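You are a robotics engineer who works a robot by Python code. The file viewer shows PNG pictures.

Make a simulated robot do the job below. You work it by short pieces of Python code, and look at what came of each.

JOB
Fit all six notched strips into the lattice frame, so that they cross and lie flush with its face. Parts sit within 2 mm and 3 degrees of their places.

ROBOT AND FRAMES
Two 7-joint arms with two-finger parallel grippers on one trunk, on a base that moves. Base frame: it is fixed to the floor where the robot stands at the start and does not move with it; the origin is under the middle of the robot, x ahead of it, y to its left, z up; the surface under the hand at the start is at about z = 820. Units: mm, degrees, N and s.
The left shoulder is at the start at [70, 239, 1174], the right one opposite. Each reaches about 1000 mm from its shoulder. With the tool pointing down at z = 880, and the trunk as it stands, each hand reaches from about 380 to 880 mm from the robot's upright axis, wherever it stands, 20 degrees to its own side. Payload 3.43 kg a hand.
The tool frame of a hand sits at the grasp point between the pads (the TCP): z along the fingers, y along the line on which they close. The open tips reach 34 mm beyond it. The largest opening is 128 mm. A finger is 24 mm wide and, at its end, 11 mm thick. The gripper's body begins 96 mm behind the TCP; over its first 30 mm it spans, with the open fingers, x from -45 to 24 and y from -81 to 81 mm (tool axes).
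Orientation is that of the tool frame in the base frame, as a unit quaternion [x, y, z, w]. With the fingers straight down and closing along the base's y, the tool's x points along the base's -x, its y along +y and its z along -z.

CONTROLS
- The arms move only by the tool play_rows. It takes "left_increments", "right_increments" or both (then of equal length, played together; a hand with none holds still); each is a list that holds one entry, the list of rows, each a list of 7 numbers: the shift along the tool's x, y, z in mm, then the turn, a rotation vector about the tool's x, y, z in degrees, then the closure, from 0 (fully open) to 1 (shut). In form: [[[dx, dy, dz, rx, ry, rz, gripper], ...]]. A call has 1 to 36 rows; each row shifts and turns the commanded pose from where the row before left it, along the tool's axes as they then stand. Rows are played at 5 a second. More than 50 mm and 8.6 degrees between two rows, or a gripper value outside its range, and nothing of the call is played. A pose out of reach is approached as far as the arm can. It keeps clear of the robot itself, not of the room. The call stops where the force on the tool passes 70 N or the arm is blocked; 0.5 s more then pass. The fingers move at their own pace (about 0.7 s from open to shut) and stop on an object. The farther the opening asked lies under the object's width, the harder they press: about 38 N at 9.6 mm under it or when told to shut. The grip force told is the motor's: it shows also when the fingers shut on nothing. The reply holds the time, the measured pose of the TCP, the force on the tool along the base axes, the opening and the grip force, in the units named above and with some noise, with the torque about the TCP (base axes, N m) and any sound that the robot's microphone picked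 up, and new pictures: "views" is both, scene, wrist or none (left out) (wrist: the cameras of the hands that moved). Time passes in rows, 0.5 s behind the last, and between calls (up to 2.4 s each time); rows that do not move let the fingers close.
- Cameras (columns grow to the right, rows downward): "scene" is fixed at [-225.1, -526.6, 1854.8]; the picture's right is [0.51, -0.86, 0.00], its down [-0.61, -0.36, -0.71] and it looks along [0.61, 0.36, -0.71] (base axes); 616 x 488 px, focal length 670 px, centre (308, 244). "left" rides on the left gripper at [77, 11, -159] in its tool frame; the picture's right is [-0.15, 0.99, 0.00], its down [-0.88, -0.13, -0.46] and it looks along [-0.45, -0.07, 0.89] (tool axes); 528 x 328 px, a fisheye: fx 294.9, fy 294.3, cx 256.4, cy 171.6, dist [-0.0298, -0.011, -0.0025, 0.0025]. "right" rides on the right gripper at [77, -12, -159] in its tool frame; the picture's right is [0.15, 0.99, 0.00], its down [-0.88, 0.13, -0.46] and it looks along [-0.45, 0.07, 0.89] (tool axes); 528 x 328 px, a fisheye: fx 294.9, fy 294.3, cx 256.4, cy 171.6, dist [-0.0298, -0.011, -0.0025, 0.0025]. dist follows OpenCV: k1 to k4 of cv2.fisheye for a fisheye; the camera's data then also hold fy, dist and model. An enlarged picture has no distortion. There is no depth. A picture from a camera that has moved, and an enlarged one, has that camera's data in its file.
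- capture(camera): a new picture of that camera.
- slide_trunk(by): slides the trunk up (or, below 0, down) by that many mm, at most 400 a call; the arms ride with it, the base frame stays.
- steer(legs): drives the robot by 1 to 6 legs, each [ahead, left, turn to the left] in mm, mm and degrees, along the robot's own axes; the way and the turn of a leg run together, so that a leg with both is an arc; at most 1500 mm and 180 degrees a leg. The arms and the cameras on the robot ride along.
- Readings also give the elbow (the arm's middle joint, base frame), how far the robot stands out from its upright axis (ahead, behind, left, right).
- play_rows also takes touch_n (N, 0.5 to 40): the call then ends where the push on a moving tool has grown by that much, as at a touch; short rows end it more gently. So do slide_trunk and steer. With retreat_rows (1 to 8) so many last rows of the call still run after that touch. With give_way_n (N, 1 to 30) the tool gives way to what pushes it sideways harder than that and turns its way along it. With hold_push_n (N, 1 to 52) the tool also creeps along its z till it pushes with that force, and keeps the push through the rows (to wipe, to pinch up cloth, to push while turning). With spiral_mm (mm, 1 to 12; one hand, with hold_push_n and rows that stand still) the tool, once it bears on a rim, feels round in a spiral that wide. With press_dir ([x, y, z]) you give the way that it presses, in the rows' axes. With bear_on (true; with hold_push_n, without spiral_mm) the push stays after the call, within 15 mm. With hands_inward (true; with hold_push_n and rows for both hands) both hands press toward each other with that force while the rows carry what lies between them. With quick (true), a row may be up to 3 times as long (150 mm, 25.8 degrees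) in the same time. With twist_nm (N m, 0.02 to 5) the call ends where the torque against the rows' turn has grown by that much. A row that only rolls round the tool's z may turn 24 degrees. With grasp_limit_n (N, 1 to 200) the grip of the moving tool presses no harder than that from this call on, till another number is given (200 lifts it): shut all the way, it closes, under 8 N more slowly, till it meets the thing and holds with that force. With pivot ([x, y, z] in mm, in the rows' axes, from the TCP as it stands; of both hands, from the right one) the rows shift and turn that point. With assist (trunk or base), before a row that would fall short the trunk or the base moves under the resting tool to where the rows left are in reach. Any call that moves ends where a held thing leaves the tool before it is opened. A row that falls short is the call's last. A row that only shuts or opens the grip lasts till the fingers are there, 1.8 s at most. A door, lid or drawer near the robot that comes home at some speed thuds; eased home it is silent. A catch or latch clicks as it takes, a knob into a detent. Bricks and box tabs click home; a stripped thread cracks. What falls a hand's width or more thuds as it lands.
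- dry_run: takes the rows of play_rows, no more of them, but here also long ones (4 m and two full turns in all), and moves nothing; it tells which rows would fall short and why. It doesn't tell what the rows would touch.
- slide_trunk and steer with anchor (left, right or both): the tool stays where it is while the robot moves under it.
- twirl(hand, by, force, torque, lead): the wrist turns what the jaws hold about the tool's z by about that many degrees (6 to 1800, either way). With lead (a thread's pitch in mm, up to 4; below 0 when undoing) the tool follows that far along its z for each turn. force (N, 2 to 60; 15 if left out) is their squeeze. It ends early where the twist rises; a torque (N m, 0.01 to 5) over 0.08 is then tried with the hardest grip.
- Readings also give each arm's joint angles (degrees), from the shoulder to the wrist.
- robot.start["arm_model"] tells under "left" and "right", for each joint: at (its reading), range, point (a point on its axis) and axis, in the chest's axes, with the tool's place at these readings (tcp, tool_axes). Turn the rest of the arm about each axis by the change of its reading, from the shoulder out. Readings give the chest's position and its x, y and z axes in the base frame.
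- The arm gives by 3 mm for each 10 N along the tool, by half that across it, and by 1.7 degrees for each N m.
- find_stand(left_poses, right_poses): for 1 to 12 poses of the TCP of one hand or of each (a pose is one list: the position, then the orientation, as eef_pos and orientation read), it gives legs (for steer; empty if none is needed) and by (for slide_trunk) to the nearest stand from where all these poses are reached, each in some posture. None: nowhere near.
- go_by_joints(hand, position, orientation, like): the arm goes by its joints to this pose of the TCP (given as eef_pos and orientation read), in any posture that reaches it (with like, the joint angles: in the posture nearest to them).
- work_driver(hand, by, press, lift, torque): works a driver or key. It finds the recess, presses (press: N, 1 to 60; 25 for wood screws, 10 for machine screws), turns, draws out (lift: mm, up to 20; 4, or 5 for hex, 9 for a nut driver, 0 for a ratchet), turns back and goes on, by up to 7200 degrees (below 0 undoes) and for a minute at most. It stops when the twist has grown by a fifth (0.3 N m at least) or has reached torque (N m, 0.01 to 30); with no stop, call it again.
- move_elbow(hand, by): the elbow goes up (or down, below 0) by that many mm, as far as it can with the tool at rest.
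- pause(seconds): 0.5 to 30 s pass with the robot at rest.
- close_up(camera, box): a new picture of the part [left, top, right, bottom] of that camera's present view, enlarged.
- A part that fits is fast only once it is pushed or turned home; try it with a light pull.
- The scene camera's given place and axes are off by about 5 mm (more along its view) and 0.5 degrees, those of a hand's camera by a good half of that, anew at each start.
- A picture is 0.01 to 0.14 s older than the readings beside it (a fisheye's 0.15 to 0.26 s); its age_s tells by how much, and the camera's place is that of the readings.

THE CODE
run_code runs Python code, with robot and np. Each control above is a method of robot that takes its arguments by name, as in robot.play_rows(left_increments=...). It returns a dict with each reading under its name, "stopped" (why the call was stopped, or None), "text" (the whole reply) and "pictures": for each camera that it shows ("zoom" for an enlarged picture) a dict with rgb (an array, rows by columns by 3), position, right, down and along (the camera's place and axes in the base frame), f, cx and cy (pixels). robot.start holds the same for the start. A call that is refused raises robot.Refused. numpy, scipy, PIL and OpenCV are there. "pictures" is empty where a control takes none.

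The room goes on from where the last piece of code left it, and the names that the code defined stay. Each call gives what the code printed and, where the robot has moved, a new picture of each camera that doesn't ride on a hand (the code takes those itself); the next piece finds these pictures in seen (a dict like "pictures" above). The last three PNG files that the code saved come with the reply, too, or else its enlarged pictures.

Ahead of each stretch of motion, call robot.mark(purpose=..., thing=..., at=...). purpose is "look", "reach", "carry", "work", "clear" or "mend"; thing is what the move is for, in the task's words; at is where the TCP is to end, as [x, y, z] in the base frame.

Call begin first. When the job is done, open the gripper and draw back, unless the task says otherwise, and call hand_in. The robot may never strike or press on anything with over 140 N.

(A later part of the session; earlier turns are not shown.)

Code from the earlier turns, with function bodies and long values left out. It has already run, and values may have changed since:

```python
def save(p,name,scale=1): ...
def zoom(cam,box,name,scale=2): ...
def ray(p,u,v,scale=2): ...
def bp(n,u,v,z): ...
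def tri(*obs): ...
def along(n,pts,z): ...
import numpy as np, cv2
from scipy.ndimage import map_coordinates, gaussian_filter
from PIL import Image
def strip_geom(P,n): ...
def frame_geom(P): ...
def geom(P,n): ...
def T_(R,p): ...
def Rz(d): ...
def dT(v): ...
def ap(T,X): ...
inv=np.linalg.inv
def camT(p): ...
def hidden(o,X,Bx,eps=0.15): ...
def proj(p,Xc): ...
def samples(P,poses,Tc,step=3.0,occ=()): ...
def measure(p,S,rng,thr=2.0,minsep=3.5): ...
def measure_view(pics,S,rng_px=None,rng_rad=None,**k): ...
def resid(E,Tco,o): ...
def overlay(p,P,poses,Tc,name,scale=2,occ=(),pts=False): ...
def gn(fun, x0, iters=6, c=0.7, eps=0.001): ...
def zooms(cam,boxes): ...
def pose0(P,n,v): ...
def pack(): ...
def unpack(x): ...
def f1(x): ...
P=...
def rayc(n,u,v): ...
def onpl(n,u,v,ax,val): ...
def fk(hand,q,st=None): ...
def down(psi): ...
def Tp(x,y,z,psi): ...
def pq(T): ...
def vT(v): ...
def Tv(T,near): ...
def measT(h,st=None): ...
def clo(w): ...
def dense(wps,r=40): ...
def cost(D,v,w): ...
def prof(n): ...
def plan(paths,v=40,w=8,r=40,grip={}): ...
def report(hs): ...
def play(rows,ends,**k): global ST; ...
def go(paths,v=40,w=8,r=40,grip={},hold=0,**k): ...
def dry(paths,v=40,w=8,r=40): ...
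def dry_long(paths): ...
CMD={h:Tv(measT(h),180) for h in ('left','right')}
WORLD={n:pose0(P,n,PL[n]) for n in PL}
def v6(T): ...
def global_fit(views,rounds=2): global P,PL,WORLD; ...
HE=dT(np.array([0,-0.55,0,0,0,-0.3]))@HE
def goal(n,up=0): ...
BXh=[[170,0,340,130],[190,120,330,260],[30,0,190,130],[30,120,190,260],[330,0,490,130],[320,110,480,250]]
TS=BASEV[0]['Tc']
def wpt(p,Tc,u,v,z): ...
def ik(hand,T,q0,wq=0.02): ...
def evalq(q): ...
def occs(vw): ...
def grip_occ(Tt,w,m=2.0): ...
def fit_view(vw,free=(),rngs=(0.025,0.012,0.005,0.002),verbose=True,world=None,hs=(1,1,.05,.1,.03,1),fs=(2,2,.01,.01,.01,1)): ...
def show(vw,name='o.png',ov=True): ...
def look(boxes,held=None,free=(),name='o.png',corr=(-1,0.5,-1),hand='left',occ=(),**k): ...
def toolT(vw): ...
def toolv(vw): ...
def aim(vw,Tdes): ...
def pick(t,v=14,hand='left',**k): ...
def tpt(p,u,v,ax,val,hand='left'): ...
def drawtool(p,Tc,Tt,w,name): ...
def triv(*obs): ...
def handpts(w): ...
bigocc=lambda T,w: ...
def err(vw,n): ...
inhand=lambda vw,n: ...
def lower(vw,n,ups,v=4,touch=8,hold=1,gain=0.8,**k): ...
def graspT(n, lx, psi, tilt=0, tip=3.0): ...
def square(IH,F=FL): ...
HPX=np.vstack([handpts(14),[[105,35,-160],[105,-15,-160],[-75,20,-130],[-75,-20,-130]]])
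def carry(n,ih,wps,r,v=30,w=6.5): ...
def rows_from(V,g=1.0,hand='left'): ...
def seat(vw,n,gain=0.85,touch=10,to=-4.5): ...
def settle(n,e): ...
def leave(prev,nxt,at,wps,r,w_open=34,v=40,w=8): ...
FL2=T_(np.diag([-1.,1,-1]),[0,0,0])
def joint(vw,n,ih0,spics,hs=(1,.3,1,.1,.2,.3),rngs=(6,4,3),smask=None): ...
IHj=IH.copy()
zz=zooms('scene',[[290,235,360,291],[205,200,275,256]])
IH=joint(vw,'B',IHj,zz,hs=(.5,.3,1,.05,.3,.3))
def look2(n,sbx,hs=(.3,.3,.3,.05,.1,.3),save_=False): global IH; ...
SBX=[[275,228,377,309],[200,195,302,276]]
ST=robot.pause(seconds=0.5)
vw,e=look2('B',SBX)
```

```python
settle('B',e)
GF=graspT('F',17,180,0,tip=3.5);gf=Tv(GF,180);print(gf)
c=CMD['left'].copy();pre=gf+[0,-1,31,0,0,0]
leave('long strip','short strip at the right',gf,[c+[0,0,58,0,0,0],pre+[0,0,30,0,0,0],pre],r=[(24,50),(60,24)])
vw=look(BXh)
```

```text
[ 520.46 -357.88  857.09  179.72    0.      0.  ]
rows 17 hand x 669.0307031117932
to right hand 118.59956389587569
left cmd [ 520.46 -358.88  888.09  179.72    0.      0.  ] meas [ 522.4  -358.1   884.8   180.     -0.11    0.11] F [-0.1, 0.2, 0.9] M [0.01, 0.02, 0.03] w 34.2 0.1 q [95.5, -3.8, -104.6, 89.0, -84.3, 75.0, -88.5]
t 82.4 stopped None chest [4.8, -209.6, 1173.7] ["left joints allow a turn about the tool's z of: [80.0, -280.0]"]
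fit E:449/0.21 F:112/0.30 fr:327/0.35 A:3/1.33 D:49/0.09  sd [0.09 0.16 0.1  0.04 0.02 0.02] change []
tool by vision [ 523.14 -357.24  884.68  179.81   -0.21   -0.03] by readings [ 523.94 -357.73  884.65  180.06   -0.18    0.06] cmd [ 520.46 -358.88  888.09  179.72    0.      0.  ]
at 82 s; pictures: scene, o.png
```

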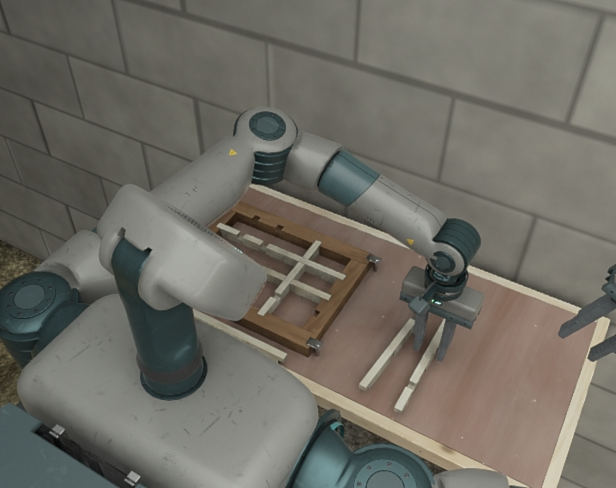

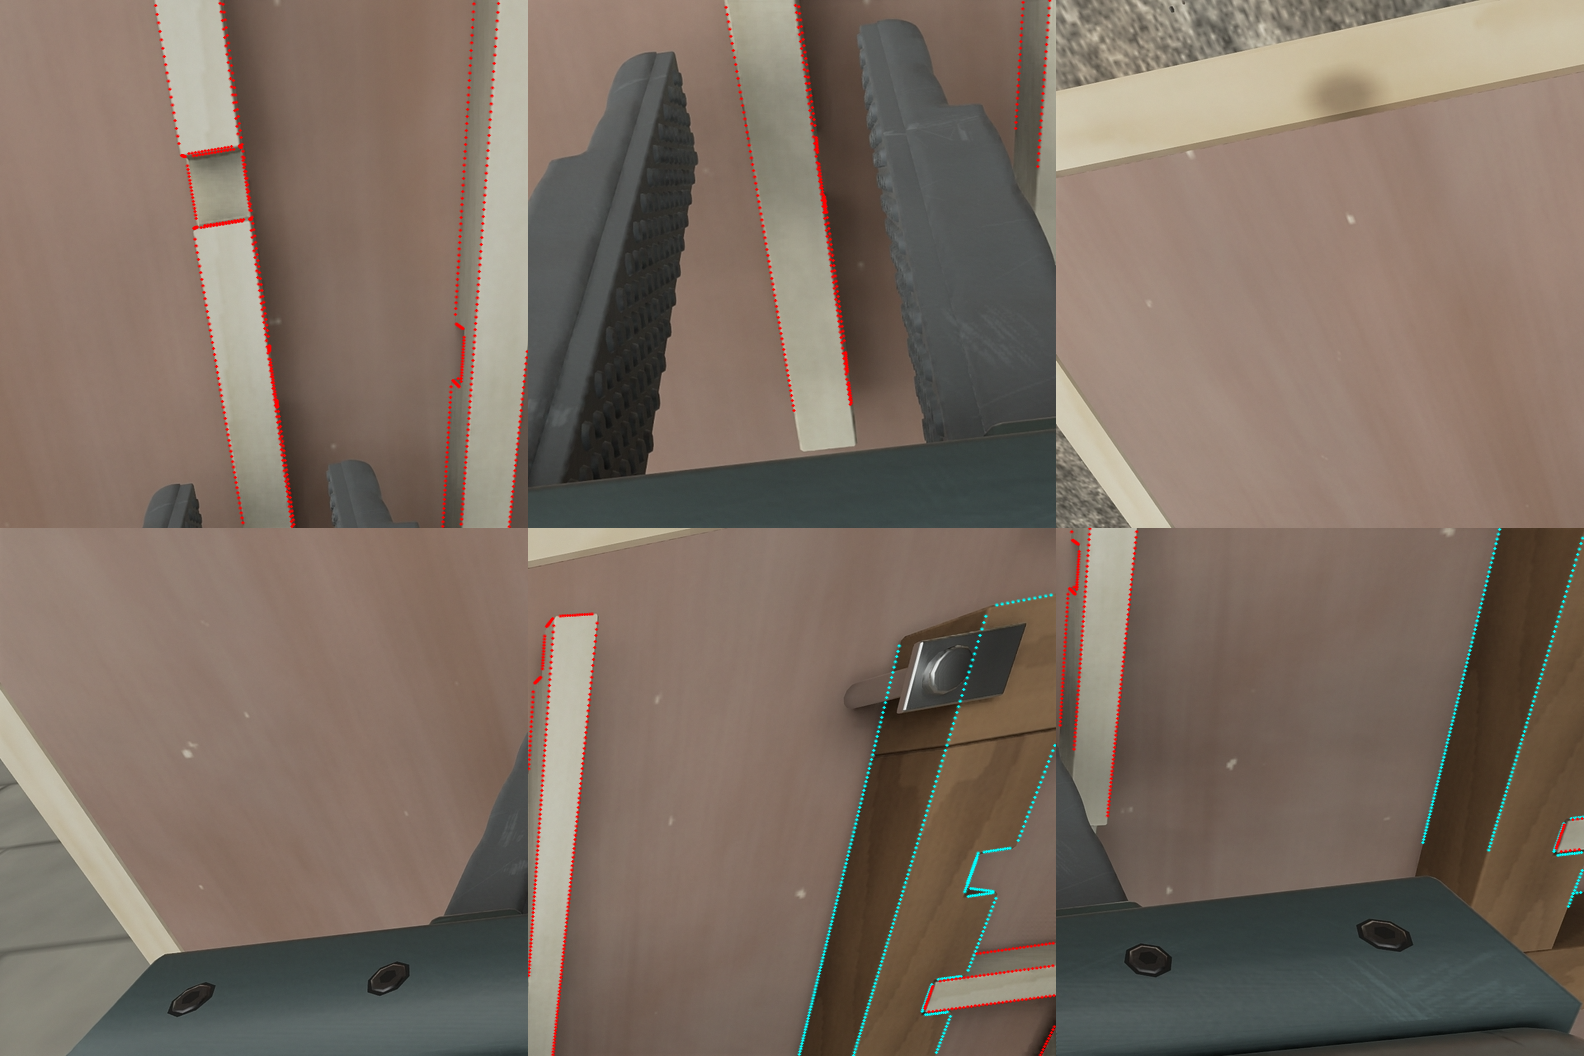

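```python
t=aim(vw,GF);t[3:]=CMD['left'][3:]+0.5*(t[3:]-CMD['left'][3:])
pick([t],v=12)
BXp=[BXh[0],BXh[1],BXh[4],BXh[5]]
vw=look(BXp,free=['F'],fs=(2,2,.02,.3,.02,1))
IH=inv(toolT(vw))@vw['W']['F'];print(v6(IH@FL2))
```

```text
delta [ -2.67  -0.64 -27.59  -0.09   0.21   0.03]
left cmd [ 517.79 -359.53  860.49  179.68    0.1     0.01] meas [ 519.9  -361.    859.2   180.      0.23   -0.23] F [0.5, 1.3, 0.6] M [0.03, 0.1, -0.01] w 13.1 37.9 q [93.5, -4.6, -106.3, 88.4, -86.3, 73.7, -87.8]
t 84.1 stopped None chest [4.8, -209.7, 1173.7] ["left joints allow a turn about the tool's z of: [80.0, -260.0]"]
fit E:576/0.20 F:88/0.13 fr:184/0.35 D:5/0.12  sd [0.07 0.22 0.13 0.06 0.03 0.03 2.   0.05 0.02 0.23 0.02 0.04] change [ 0.   -2.17  0.    0.07  0.    0.25]
tool by vision [ 520.17 -359.95  858.62  179.88   -0.1    -0.14] by readings [ 520.83 -359.69  858.64  180.04    0.09   -0.19] cmd [ 517.79 -359.53  860.49  179.68    0.1     0.01]
[16.76 -0.03 15.83 -0.17  0.14 -0.09]
at 84 s; pictures: scene, o.png
```

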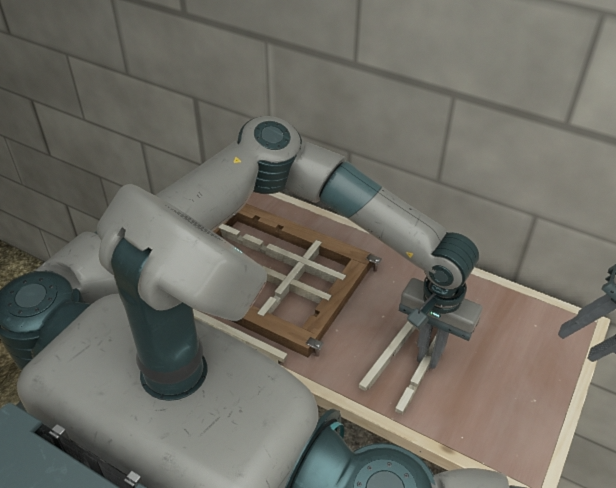

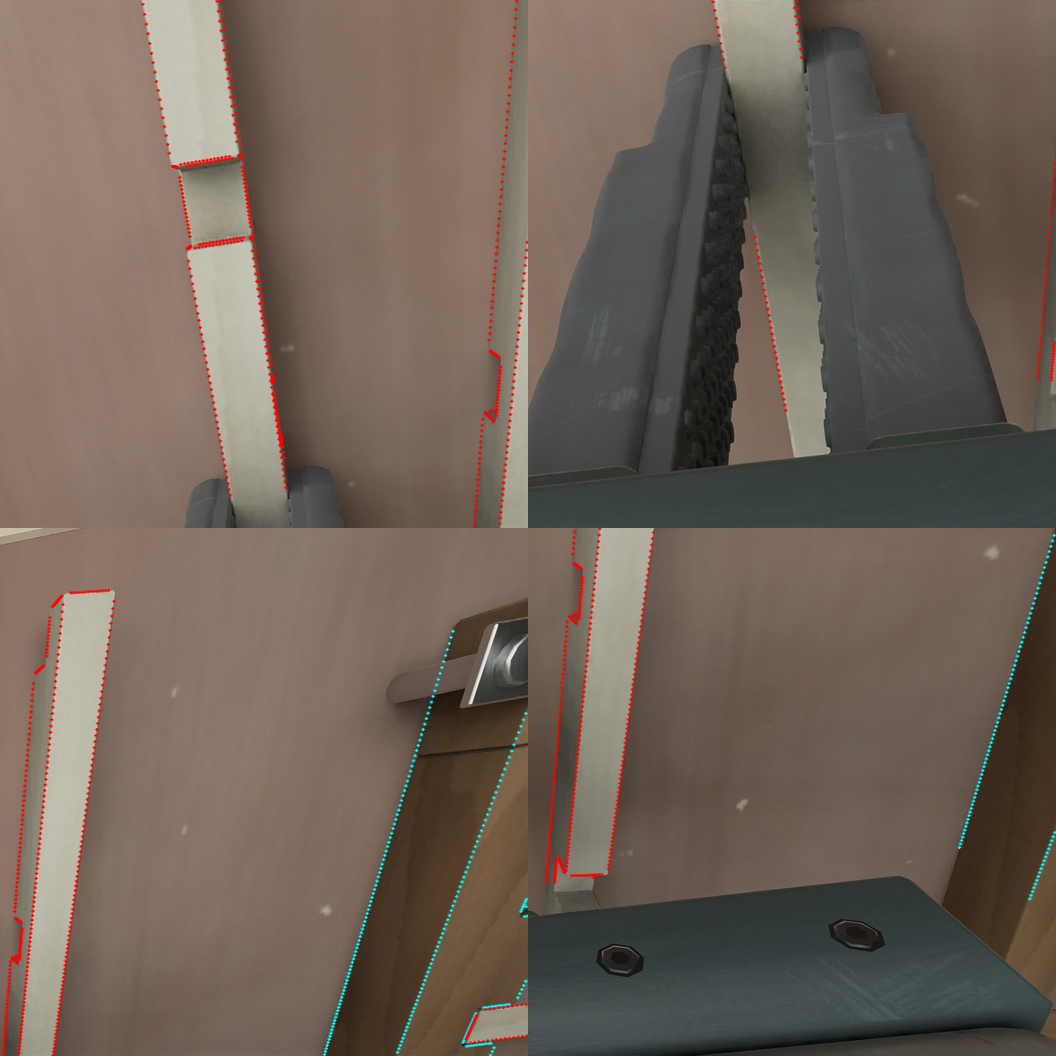

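```python
def notch_offset(p,ih,c0):
    # brightness profile along the top face's centre line around a notch
    s=np.arange(-14,14.01,0.05);g=gaussian_filter(p['rgb'].astype(float).mean(2),0.8);pr=0
    for y in np.linspace(-4,4,17):
        uv=proj(p,ap(inv(HE)@ih,np.stack([c0+s,0*s+y,0*s],1)));pr=pr+map_coordinates(g,[uv[:,1],uv[:,0]],order=1)/17
    d=np.gradient(gaussian_filter(pr,2));a=s[s<0][d[s<0].argmin()];b=s[s>0][d[s>0].argmax()];print('notch edges',a,b,'width',b-a);return (a+b)/2
pz=zooms('left',[[215,5,285,75]])[0]
o=notch_offset(pz,IH,P['x0']);print(o);assert abs(o)<1.2
IH=square(IH@dT(np.array([o,0,0,0,0,0])),FL2)
def carry(n,ih,wps,r,v=30,w=6.5):
    rows,tr=plan({'left':wps},r=r,v=v,w=w)
    E=geom(P,n)[0].reshape(-1,3);D_=dense([CMD['left']]+wps,r)
    hx=max(ap(vT(a),HPX)[:,0].max() for a in D_);sx=max(ap(vT(a)@ih,E)[:,0].max() for a in D_)
    S0=ap(vT(D_[0])@ih,E);S1=ap(vT(D_[-1])@ih,E);low=1e9
    for a in D_:
        S=ap(vT(a)@ih,E)
        if np.abs(S-S0)[:,:2].max()>9 and np.abs(S-S1)[:,:2].max()>5: low=min(low,S[:,2].min())
    print('rows',len(rows['left']),'hand x',hx,'strip x',sx,'lowest in transit',low)
    assert hx<798 and sx<785 and low>858
    rows['left']+=[[0,0,0,0,0,0,1.0]]*3
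    txt=robot.dry_run(left_increments=[rows['left']])['text'];assert 'every row' in txt,txt
    play(rows,{'left':tr['left'][-1]});assert not ST['stopped']
OFF=np.array([-1.8,-0.8,2,-0.1,0.1,0])
c=CMD['left'].copy();hv=Tv(goal('F',28)@inv(IH),180)+OFF
robot.mark(purpose='carry',thing='short strip, into the left short slot of the frame',at=[571,112,864])
carry('F',IH,[c+[0,0,60,0,0,0],[hv[0],hv[1],920,*hv[3:]],hv],r=[(22,45),(50,20)],v=34)
SBX=[[225,200,327,281],[200,195,302,276]]
vw,e=look2('F',SBX,save_=True);print(v6(IH@FL2));print(notch_offset(vw['pics'][0],IH,P['x0']))
```

```text
notch edges -7.449999999999907 7.900000000000311 width 15.350000000000218
0.22500000000020215
rows 19 hand x 643.8561931566952 strip x 668.4239536095527 lowest in transit 872.3781757097898
left cmd [569.17 111.18 894.42 180.05  -0.1   -0.14] meas [570.3  110.2  893.7  180.11   0.11  -0.23] F [0.0, 0.1, 0.4] M [0.04, -0.01, 0.02] w 13.1 38.3 q [100.6, 53.3, -111.5, 109.1, -88.6, 75.4, -125.3]
t 88.6 stopped None chest [3.4, -206.6, 1173.5] ["left joints allow a turn about the tool's z of: [40.0, -290.0]"]
tool by vision [570.42 109.89 892.01 179.85  -0.24  -0.41] by readings [570.98 109.34 893.06 180.16  -0.21  -0.31] cmd [569.17 111.18 894.42 180.05  -0.1   -0.14]
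joint: cam change [-0.02 -0.01 -0.02 -0.    0.01  0.  ] in-hand change [-0.09 -0.03  0.61  0.02 -0.    0.02] sd [0.1  0.02 0.1  0.05 0.06 0.02] scene [-0.04  0.22 -0.13 -0.   -0.   -0.  ] res 0.4168312405613391
tool [570.41 109.89 892.03 179.85  -0.24  -0.42]
F err along/across/up [-0.58 -2.04 28.14] rot [-0.02 -0.27 -0.28] across at ends [-1.48 -2.61]
[16.62 -0.07 15.22 -0.22  0.14 -0.11]
notch edges -7.549999999999908 7.8500000000003105 width 15.400000000000219
0.15000000000020108
at 89 s; pictures: scene, o.png, cmp.png
```

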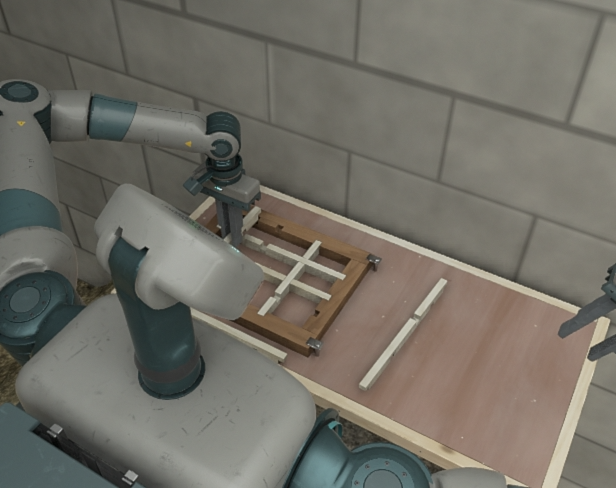

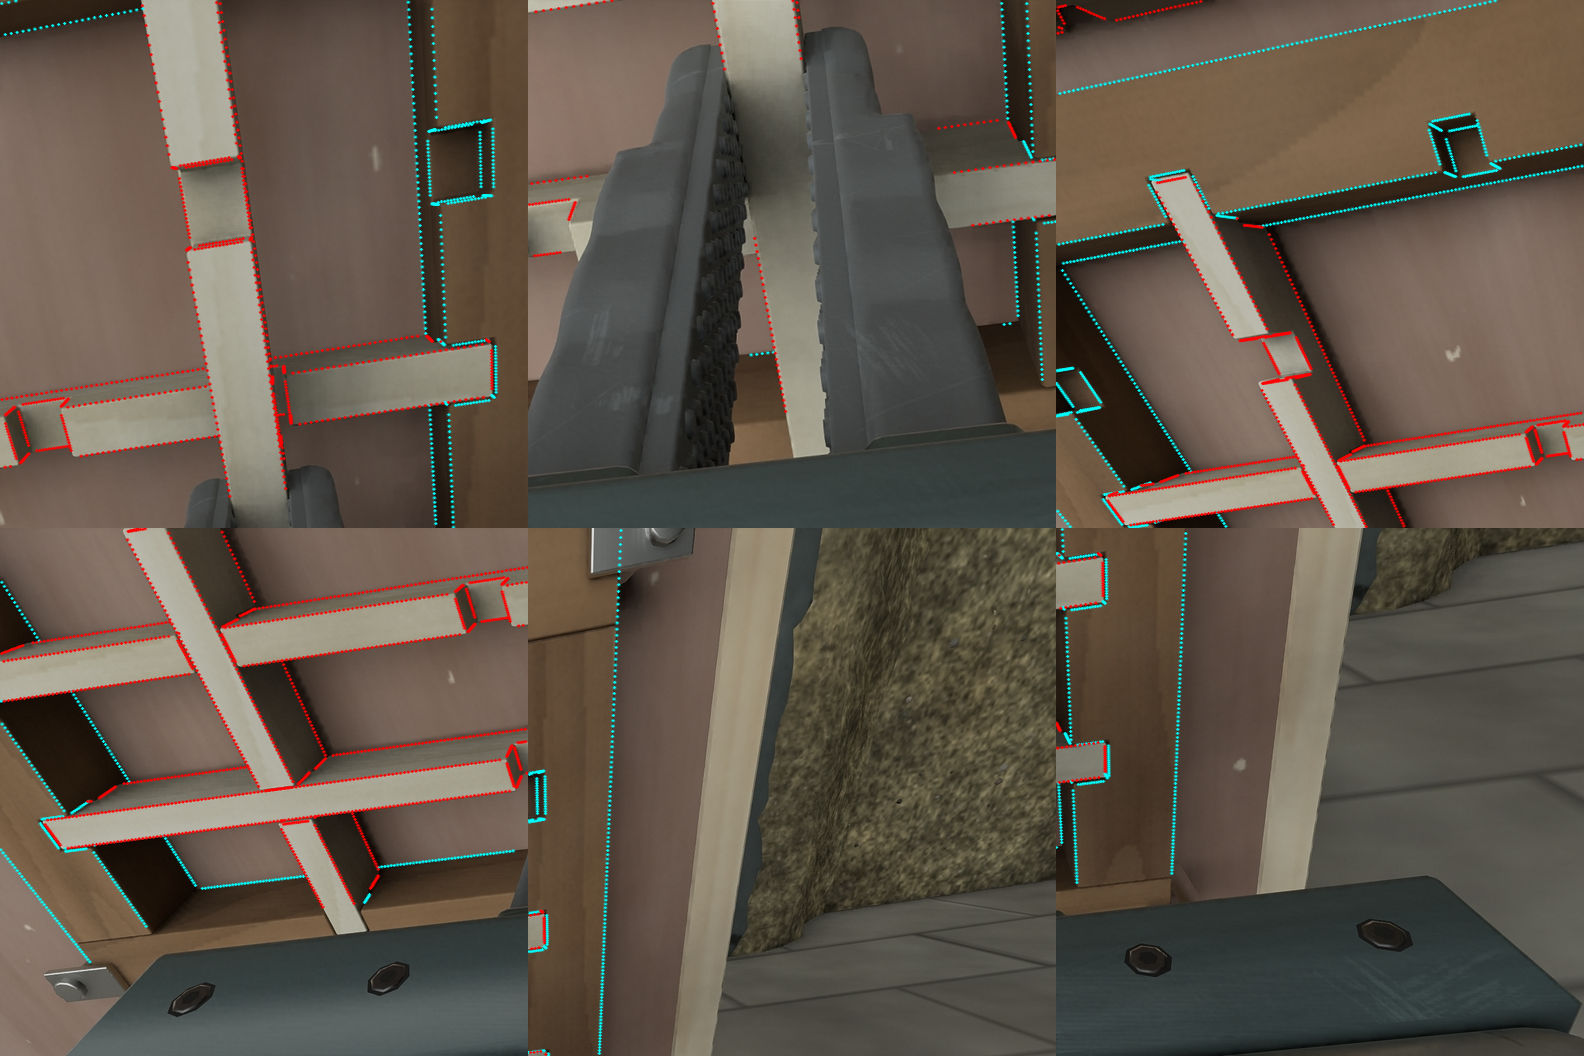

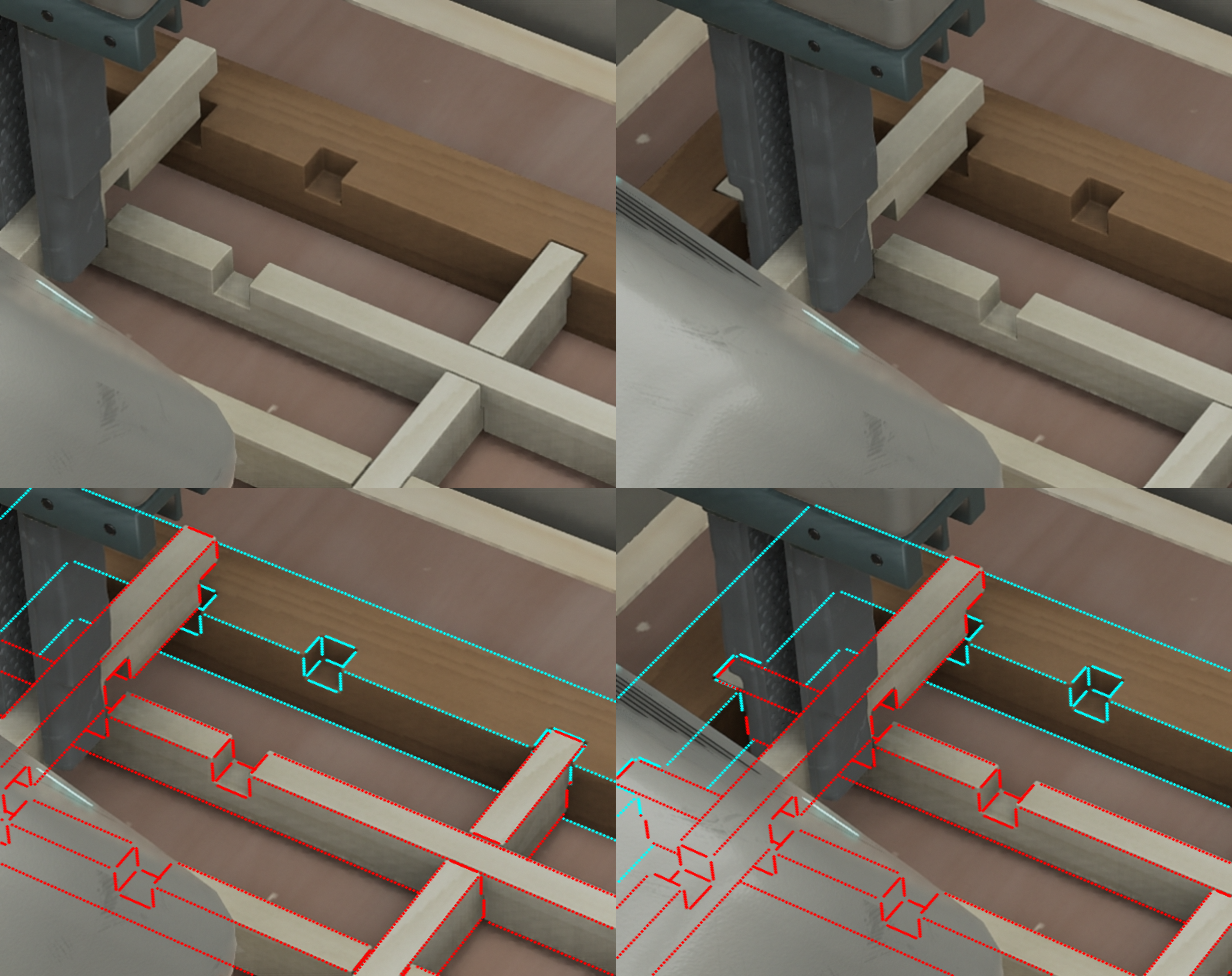

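```python
def lower(vw,n,to,gain=0.85,touch=6):
    ih=inhand(vw,n);c=CMD['left'].copy();d=aim(vw,goal(n,to)@inv(ih))-c;dz=d[2];d[2]=0;c=c+d*gain
    k=max(1,int(np.ceil((-dz-2)/3.5)));zsq=[-0.6]+list(np.linspace(-2,dz,k+1))+[dz,dz]
    V=[c+[0,0,z,0,0,0] for z in zsq]
    return play({'left':rows_from(V)},{'left':V[-1]},touch_n=touch)
lower(vw,'F',15)
SBX=[[215,195,317,276]]
vw,e=look2('F',SBX)
```

```text
delta [  0.65   2.12 -13.22   0.28   0.02   0.27]
left cmd [569.72 112.98 881.19 180.29  -0.08   0.09] meas [570.8  111.7  879.4  180.57   0.    -0.34] F [0.3, -0.9, -0.4] M [0.0, -0.03, 0.01] w 13.1 37.9 q [99.3, 53.3, -111.8, 108.7, -89.7, 74.4, -125.0]
t 90.4 stopped None chest [3.4, -206.5, 1173.5] ["left joints allow a turn about the tool's z of: [40.0, -290.0]"]
tool by vision [571.02 112.31 879.05 180.34  -0.11  -0.37] by readings [570.9  112.19 880.94 180.43  -0.18  -0.3 ] cmd [569.72 112.98 881.19 180.29  -0.08   0.09]
joint: cam change [ 0.01  0.01  0.01  0.   -0.   -0.  ] in-hand change [-0.09 -0.   -0.04 -0.    0.06 -0.01] sd [0.13 0.02 0.13 0.05 0.07 0.03] scene [-0.05  0.18 -0.07 -0.   -0.   -0.  ] res 0.407522638161802
tool [571.03 112.31 879.04 180.34  -0.12  -0.37]
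F err along/across/up [-0.06  0.26 15.13] rot [ 0.09 -0.16  0.21] across at ends [-0.16  0.67]
at 90 s; pictures: scene, cmp.png
```

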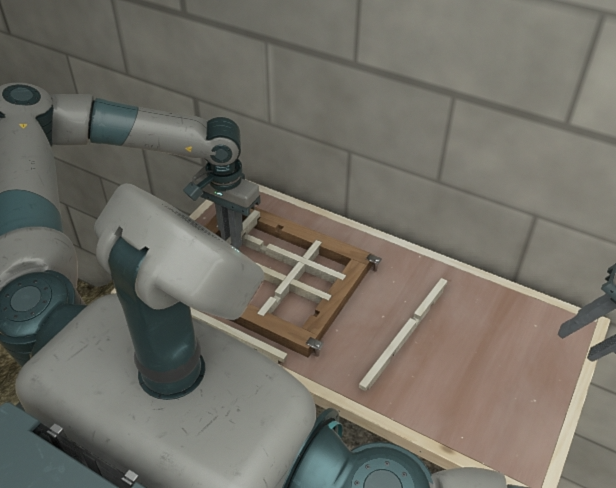

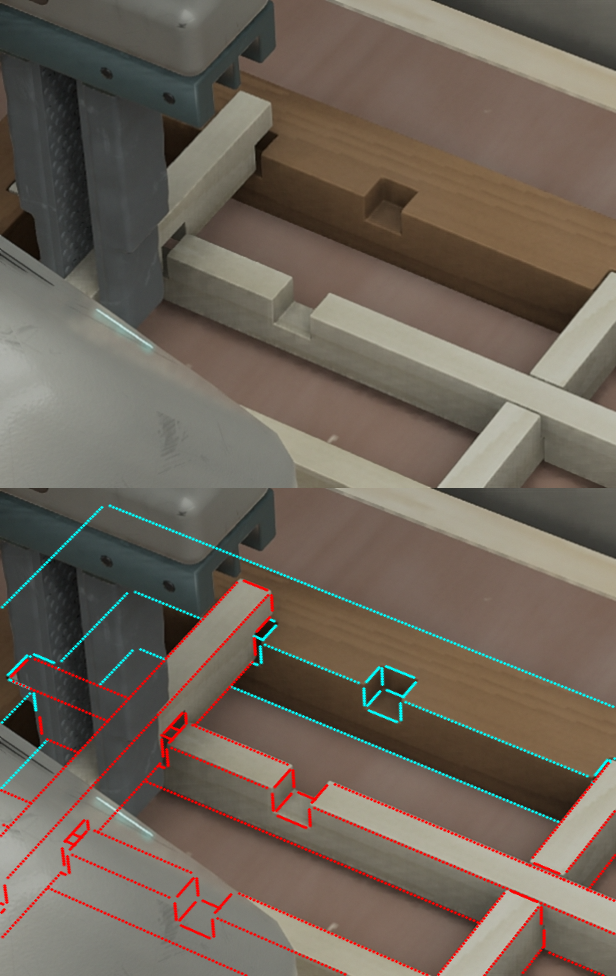

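```python
robot.mark(purpose='work',thing='short strip: press it home',at=[571,112,864])
seat(vw,'F',gain=0.6)
vw,e=look2('F',SBX,save_=True)
```

```text
delta [  0.11  -0.29 -19.68  -0.21  -0.1    0.16]
left cmd [569.78 112.81 861.52 180.16  -0.14   0.18] meas [571.2  111.6  864.6  180.34  -0.11  -0.11] F [-2.5, -0.3, 6.9] M [0.05, -0.27, 0.02] w 13.1 38.1 q [97.5, 53.1, -112.0, 107.8, -90.6, 73.2, -125.5]
t 92.8 stopped None chest [3.3, -208.7, 1174.3] ["left joints allow a turn about the tool's z of: [40.0, -290.0]"]
tool by vision [571.02 112.27 863.66 180.21  -0.17  -0.08] by readings [570.22 112.21 864.11 180.49  -0.45   0.13] cmd [569.78 112.81 861.52 180.16  -0.14   0.18]
joint: cam change [-0.01 -0.01 -0.01 -0.    0.    0.  ] in-hand change [ 0.17  0.04  0.02  0.   -0.05  0.  ] sd [0.19 0.03 0.16 0.05 0.09 0.03] scene [-0.06  0.19 -0.06 -0.01 -0.   -0.  ] res 0.4640470409228262
tool [571.02 112.26 863.67 180.21  -0.16  -0.08]
F err along/across/up [ 0.03  0.28 -0.14] rot [0.05 0.07 0.08] across at ends [0.12 0.43]
at 93 s; pictures: scene, o.png, cmp.png
```

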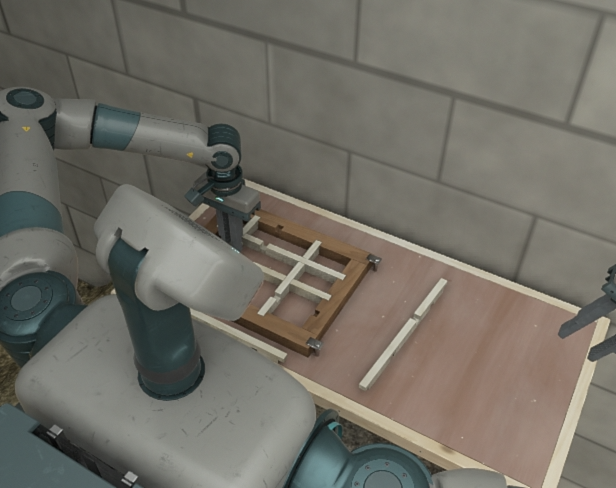

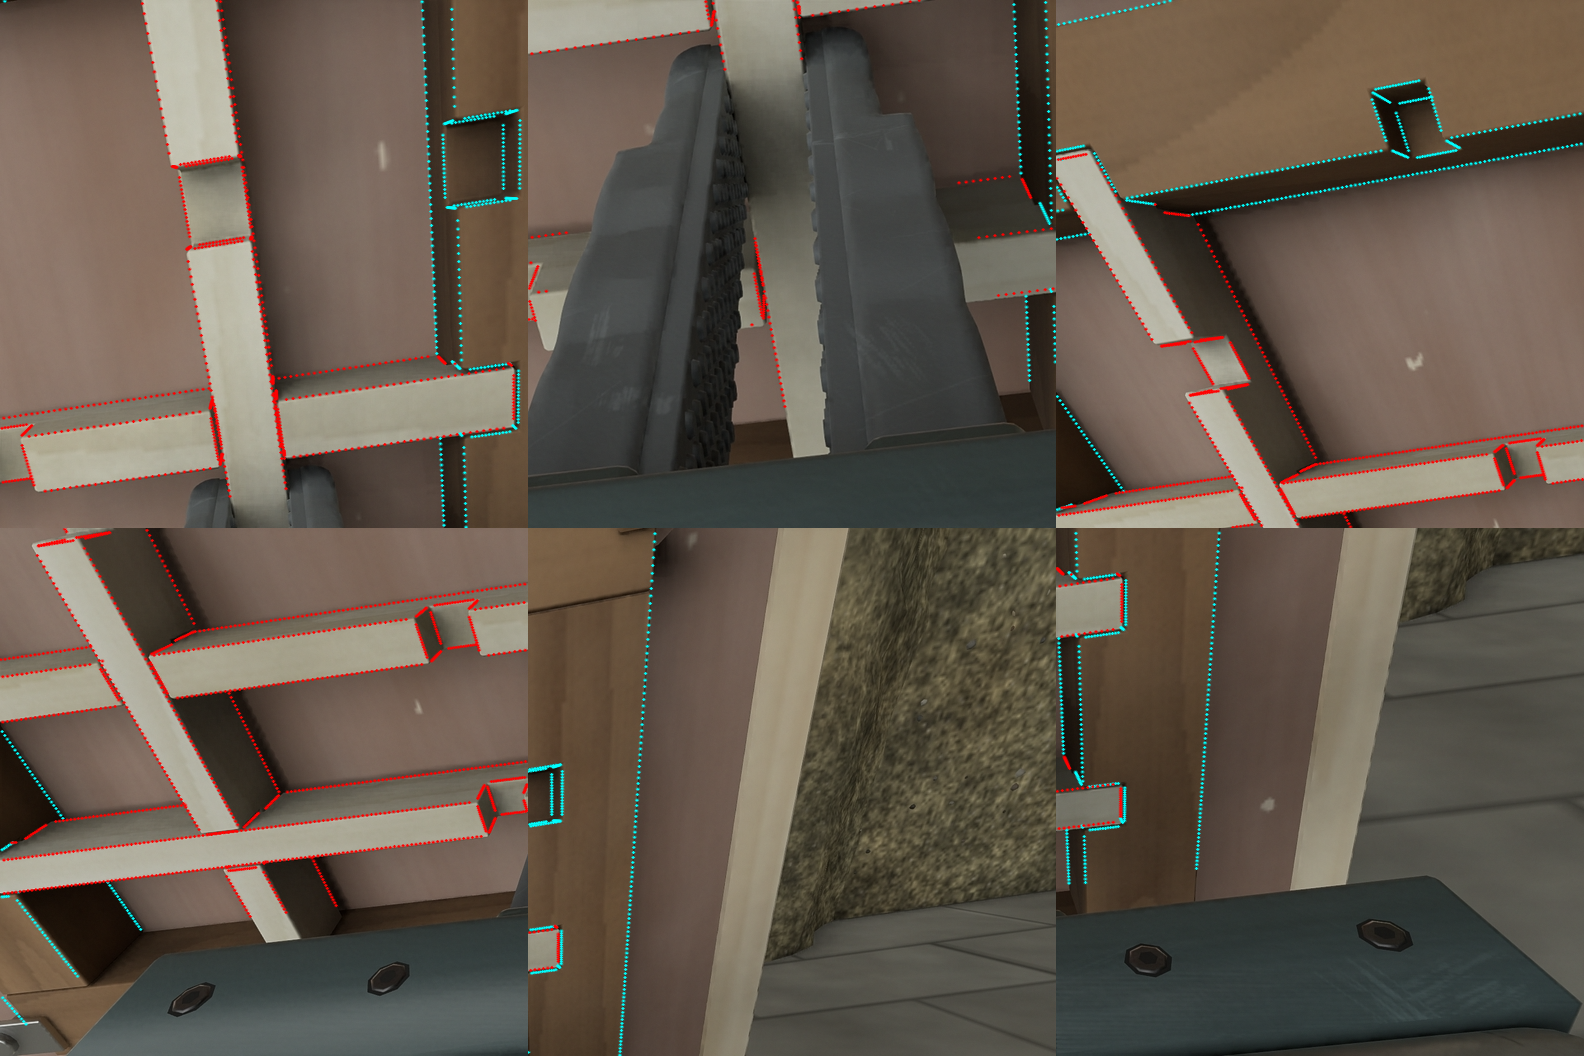

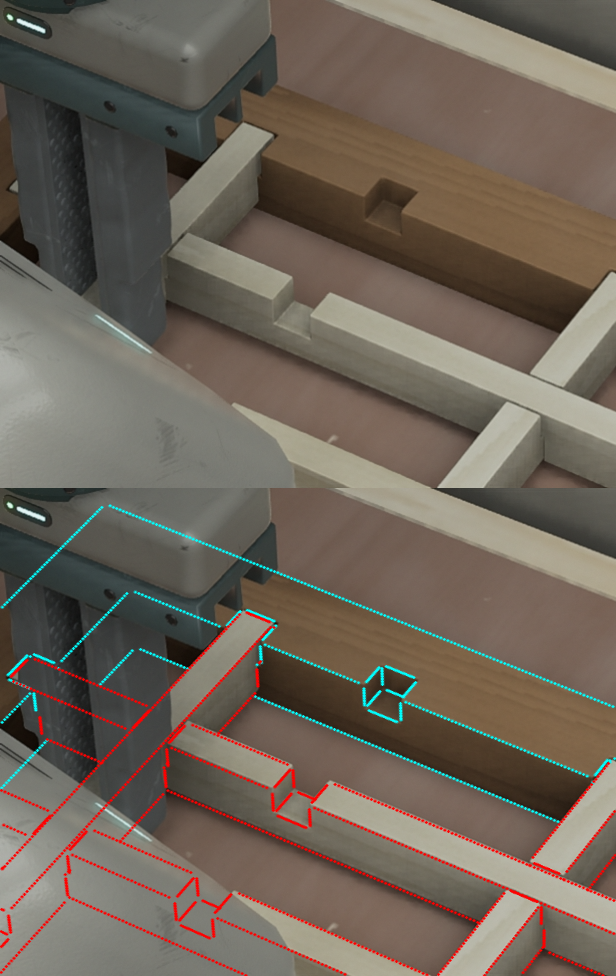

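```python
settle('F',e)
GE=graspT('E',0,180,0,tip=3.0);ge=Tv(GE,180);print(ge)
c=CMD['left'].copy();pre=ge+[-2,0,32,0,0,0]
leave('short strip','last long strip',ge,[c+[0,0,60,0,0,0],pre+[0,0,30,0,0,0],pre],r=[(24,50),(60,24)])
vw=look(BXh)
```

```text
[ 553.59 -298.84  856.59  174.49    0.      0.  ]
rows 16 hand x 645.2588010520996
to right hand 177.5259655507845
left cmd [ 551.59 -298.84  888.59  174.49    0.      0.  ] meas [ 553.9  -300.6   888.4   174.96   -0.23   -0.1 ] F [-0.1, -0.7, -0.4] M [0.01, -0.02, 0.0] w 33.8 0.0 q [95.2, 3.7, -104.2, 91.6, -85.4, 75.8, -98.2]
t 97.7 stopped None chest [4.8, -209.8, 1174.7] ["left joints allow a turn about the tool's z of: [70.0, -300.0]"]
fit E:147/0.24 fr:518/0.20 A:107/0.30 B:155/0.19 D:117/0.29  sd [0.08 0.13 0.09 0.03 0.02 0.01] change []
tool by vision [ 553.51 -299.74  888.68  174.71   -0.52   -0.07] by readings [ 553.5  -299.23  887.9   175.03   -0.35    0.01] cmd [ 551.59 -298.84  888.59  174.49    0.      0.  ]
at 98 s; pictures: scene, o.png
```

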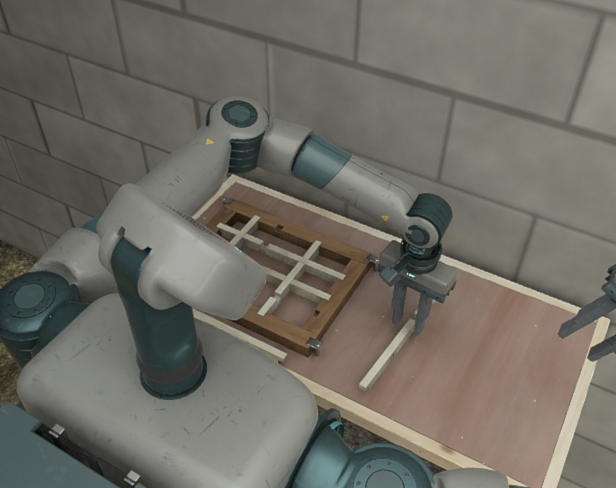

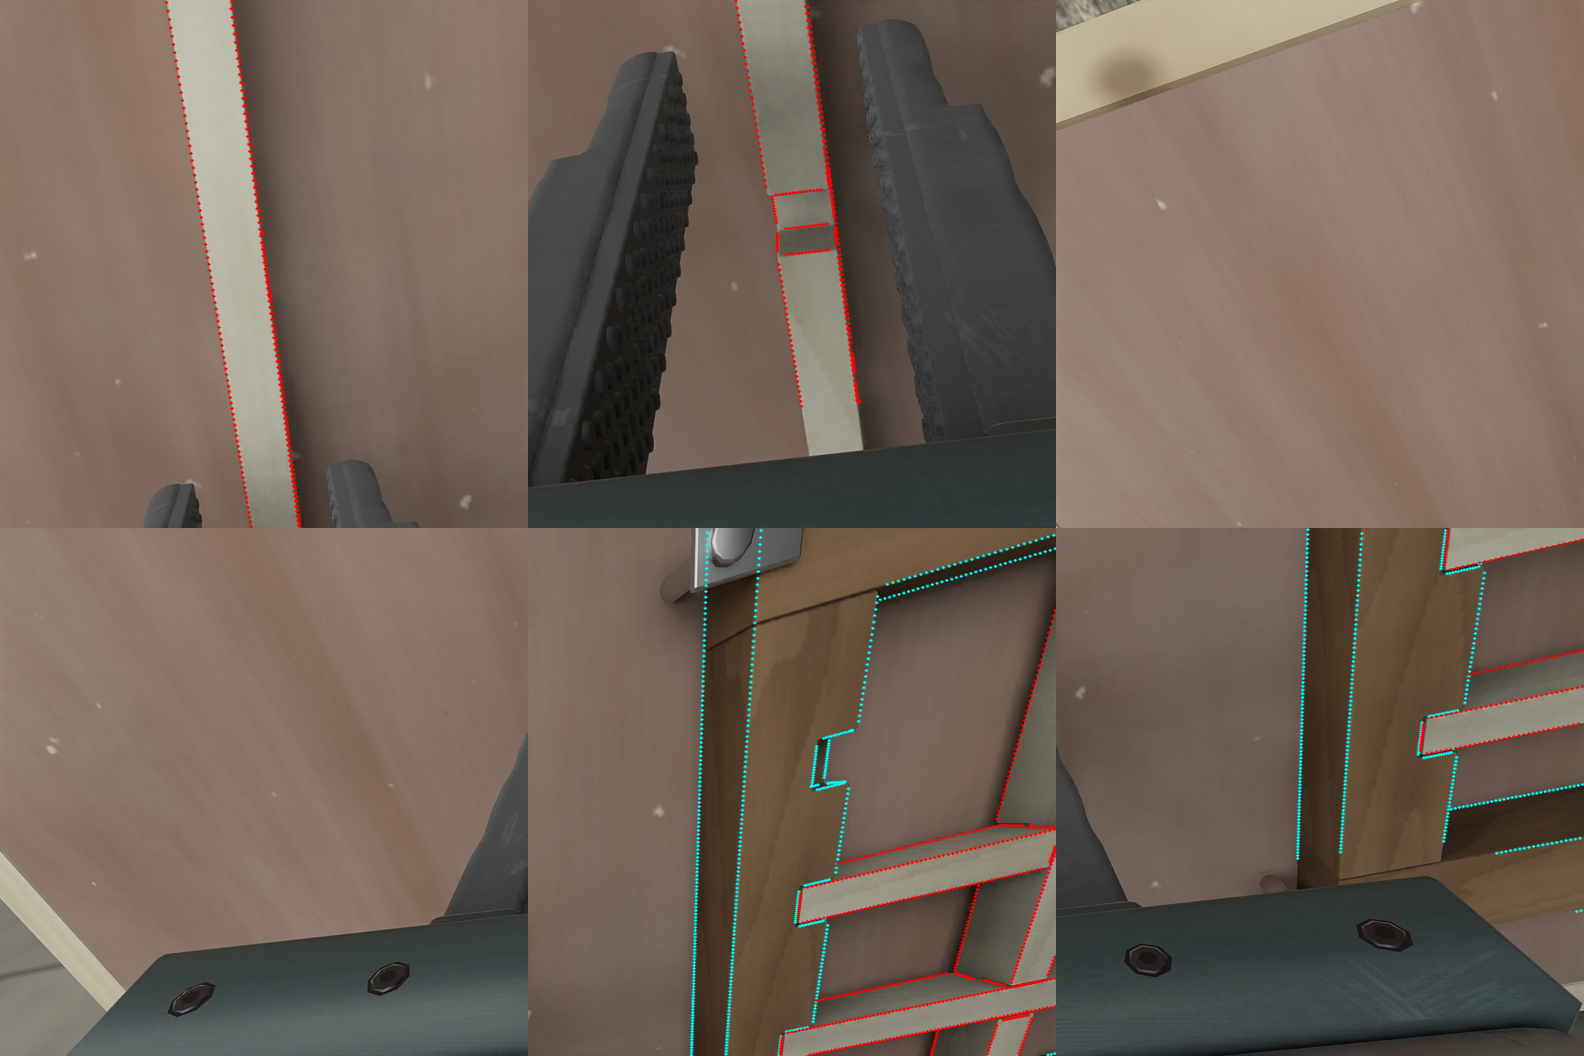

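```python
t=aim(vw,GE);t[3:]=CMD['left'][3:]+0.5*(t[3:]-CMD['left'][3:])
pick([t],v=12)
vw=look(BXp,free=['E'],fs=(2,2,.02,.3,.02,1))
IH=inv(toolT(vw))@vw['W']['E'];print(v6(IH@FL2))
```

```text
delta [  0.08   0.9  -32.09  -0.23   0.52   0.07]
left cmd [ 551.67 -297.94  856.5   174.37    0.26    0.04] meas [ 555.1  -301.2   854.9   174.5     0.57   -0.14] F [-0.2, -0.6, 0.0] M [-0.01, 0.01, 0.0] w 13.4 38.1 q [93.6, 2.7, -107.1, 90.4, -86.8, 73.5, -98.6]
t 99.7 stopped None chest [4.6, -210.4, 1172.0] ["left joints allow a turn about the tool's z of: [70.0, -270.0]"]
fit E:105/0.14 fr:393/0.10 A:8/0.32 B:67/0.26 D:65/0.27  sd [0.14 0.27 0.19 0.05 0.04 0.04 0.17 0.11 0.02 0.25 0.02 0.05] change [ 1.11 -1.54  0.   -0.06 -0.    0.02]
tool by vision [ 554.41 -300.22  855.14  174.29    0.01   -0.02] by readings [ 555.72 -301.31  855.16  174.47    0.39    0.01] cmd [ 551.67 -297.94  856.5   174.37    0.26    0.04]
[-0.16 -0.25 12.39  0.07  0.02 -0.21]
at 100 s; pictures: scene, o.png
```

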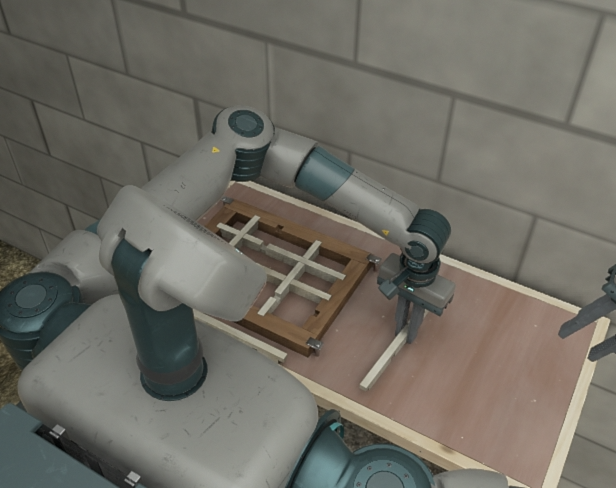

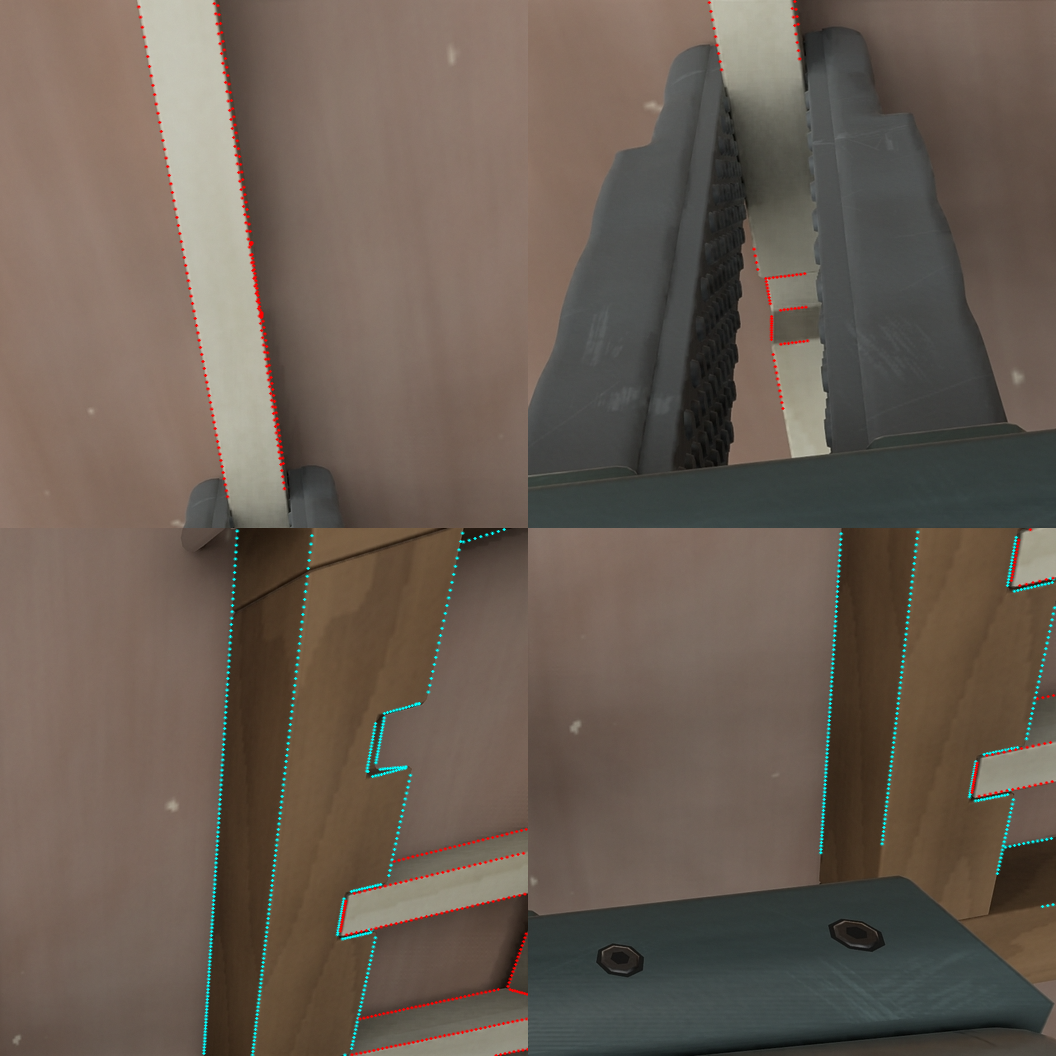

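```python
IH=joint(vw,'E',square(IH,FL2),zooms('scene',[[345,315,447,396],[380,265,482,346]]),hs=(1,.3,1,.1,.2,.3));print(v6(IH@FL2),'E moved',v6(inv(WORLD['E'])@toolT(vw)@IH))
IH=square(IH,FL2)
OFF=np.array([-1.8,0.5,2,0,0.1,0])
c=CMD['left'].copy();hv=Tv(goal('E',29)@inv(IH),270)+OFF
robot.mark(purpose='carry',thing='last long strip, into the near long slot of the frame',at=[495,17,861])
carry('E',IH,[c+[0,0,60,0,0,0],[hv[0],hv[1],917,*hv[3:]],hv],r=[(22,50),(50,20)],v=30,w=6)
SBX=[[240,270,342,351]]
vw,e=look2('E',SBX,save_=True);print(v6(IH@FL2))
```

```text
joint: cam change [-0.04 -0.69  0.01 -0.1   0.01  0.11] in-hand change [-0.77  0.1   1.03  0.04 -0.16 -0.01] sd [0.21 0.04 0.31 0.09 0.06 0.02] scene [ 0.07 -0.08  0.    0.    0.   -0.  ] res 0.17008064790313082
tool [ 554.1  -300.15  854.96  174.2     0.03   -0.14]
[ 0.6  -0.15 11.36 -0.24 -0.14 -0.2 ] E moved [ 0.05 -1.4   0.85  0.29 -0.27 -0.08]
rows 21 hand x 628.3512783637051 strip x 706.7481670757704 lowest in transit 872.2532722524165
left cmd [492.88  17.75 890.91 270.04  -0.04  -0.2 ] meas [494.1   16.7  888.1  270.32   0.08  -0.24] F [0.9, -0.1, 0.4] M [0.0, -0.02, 0.0] w 13.3 37.9 q [102.6, 46.4, -114.7, 124.7, -92.1, 72.2, -12.8]
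t 104.7 stopped None chest [4.4, -207.7, 1173.2] ["left joints allow a turn about the tool's z of: [150.0, -180.0]"]
tool by vision [492.54  17.2  888.3  270.09   0.03  -0.39] by readings [492.44  15.41 890.   270.33   0.02  -0.39] cmd [492.88  17.75 890.91 270.04  -0.04  -0.2 ]
joint: cam change [-0.01  0.02  0.    0.    0.   -0.  ] in-hand change [-0.41  0.46  0.34 -0.04  0.09 -0.  ] sd [0.06 0.03 0.09 0.05 0.05 0.03] scene [-0.04  0.06  0.2  -0.   -0.    0.  ] res 0.40310226981796804
tool [492.55  17.2  888.3  270.09   0.03  -0.39]
E err along/across/up [-0.41  2.55 28.73] rot [-0.23 -0.08  0.06] across at ends [2.4 2.7]
[ 1.01  0.3  11.02 -0.16 -0.05 -0.2 ]
at 105 s; pictures: scene, o.png, cmp.png
```

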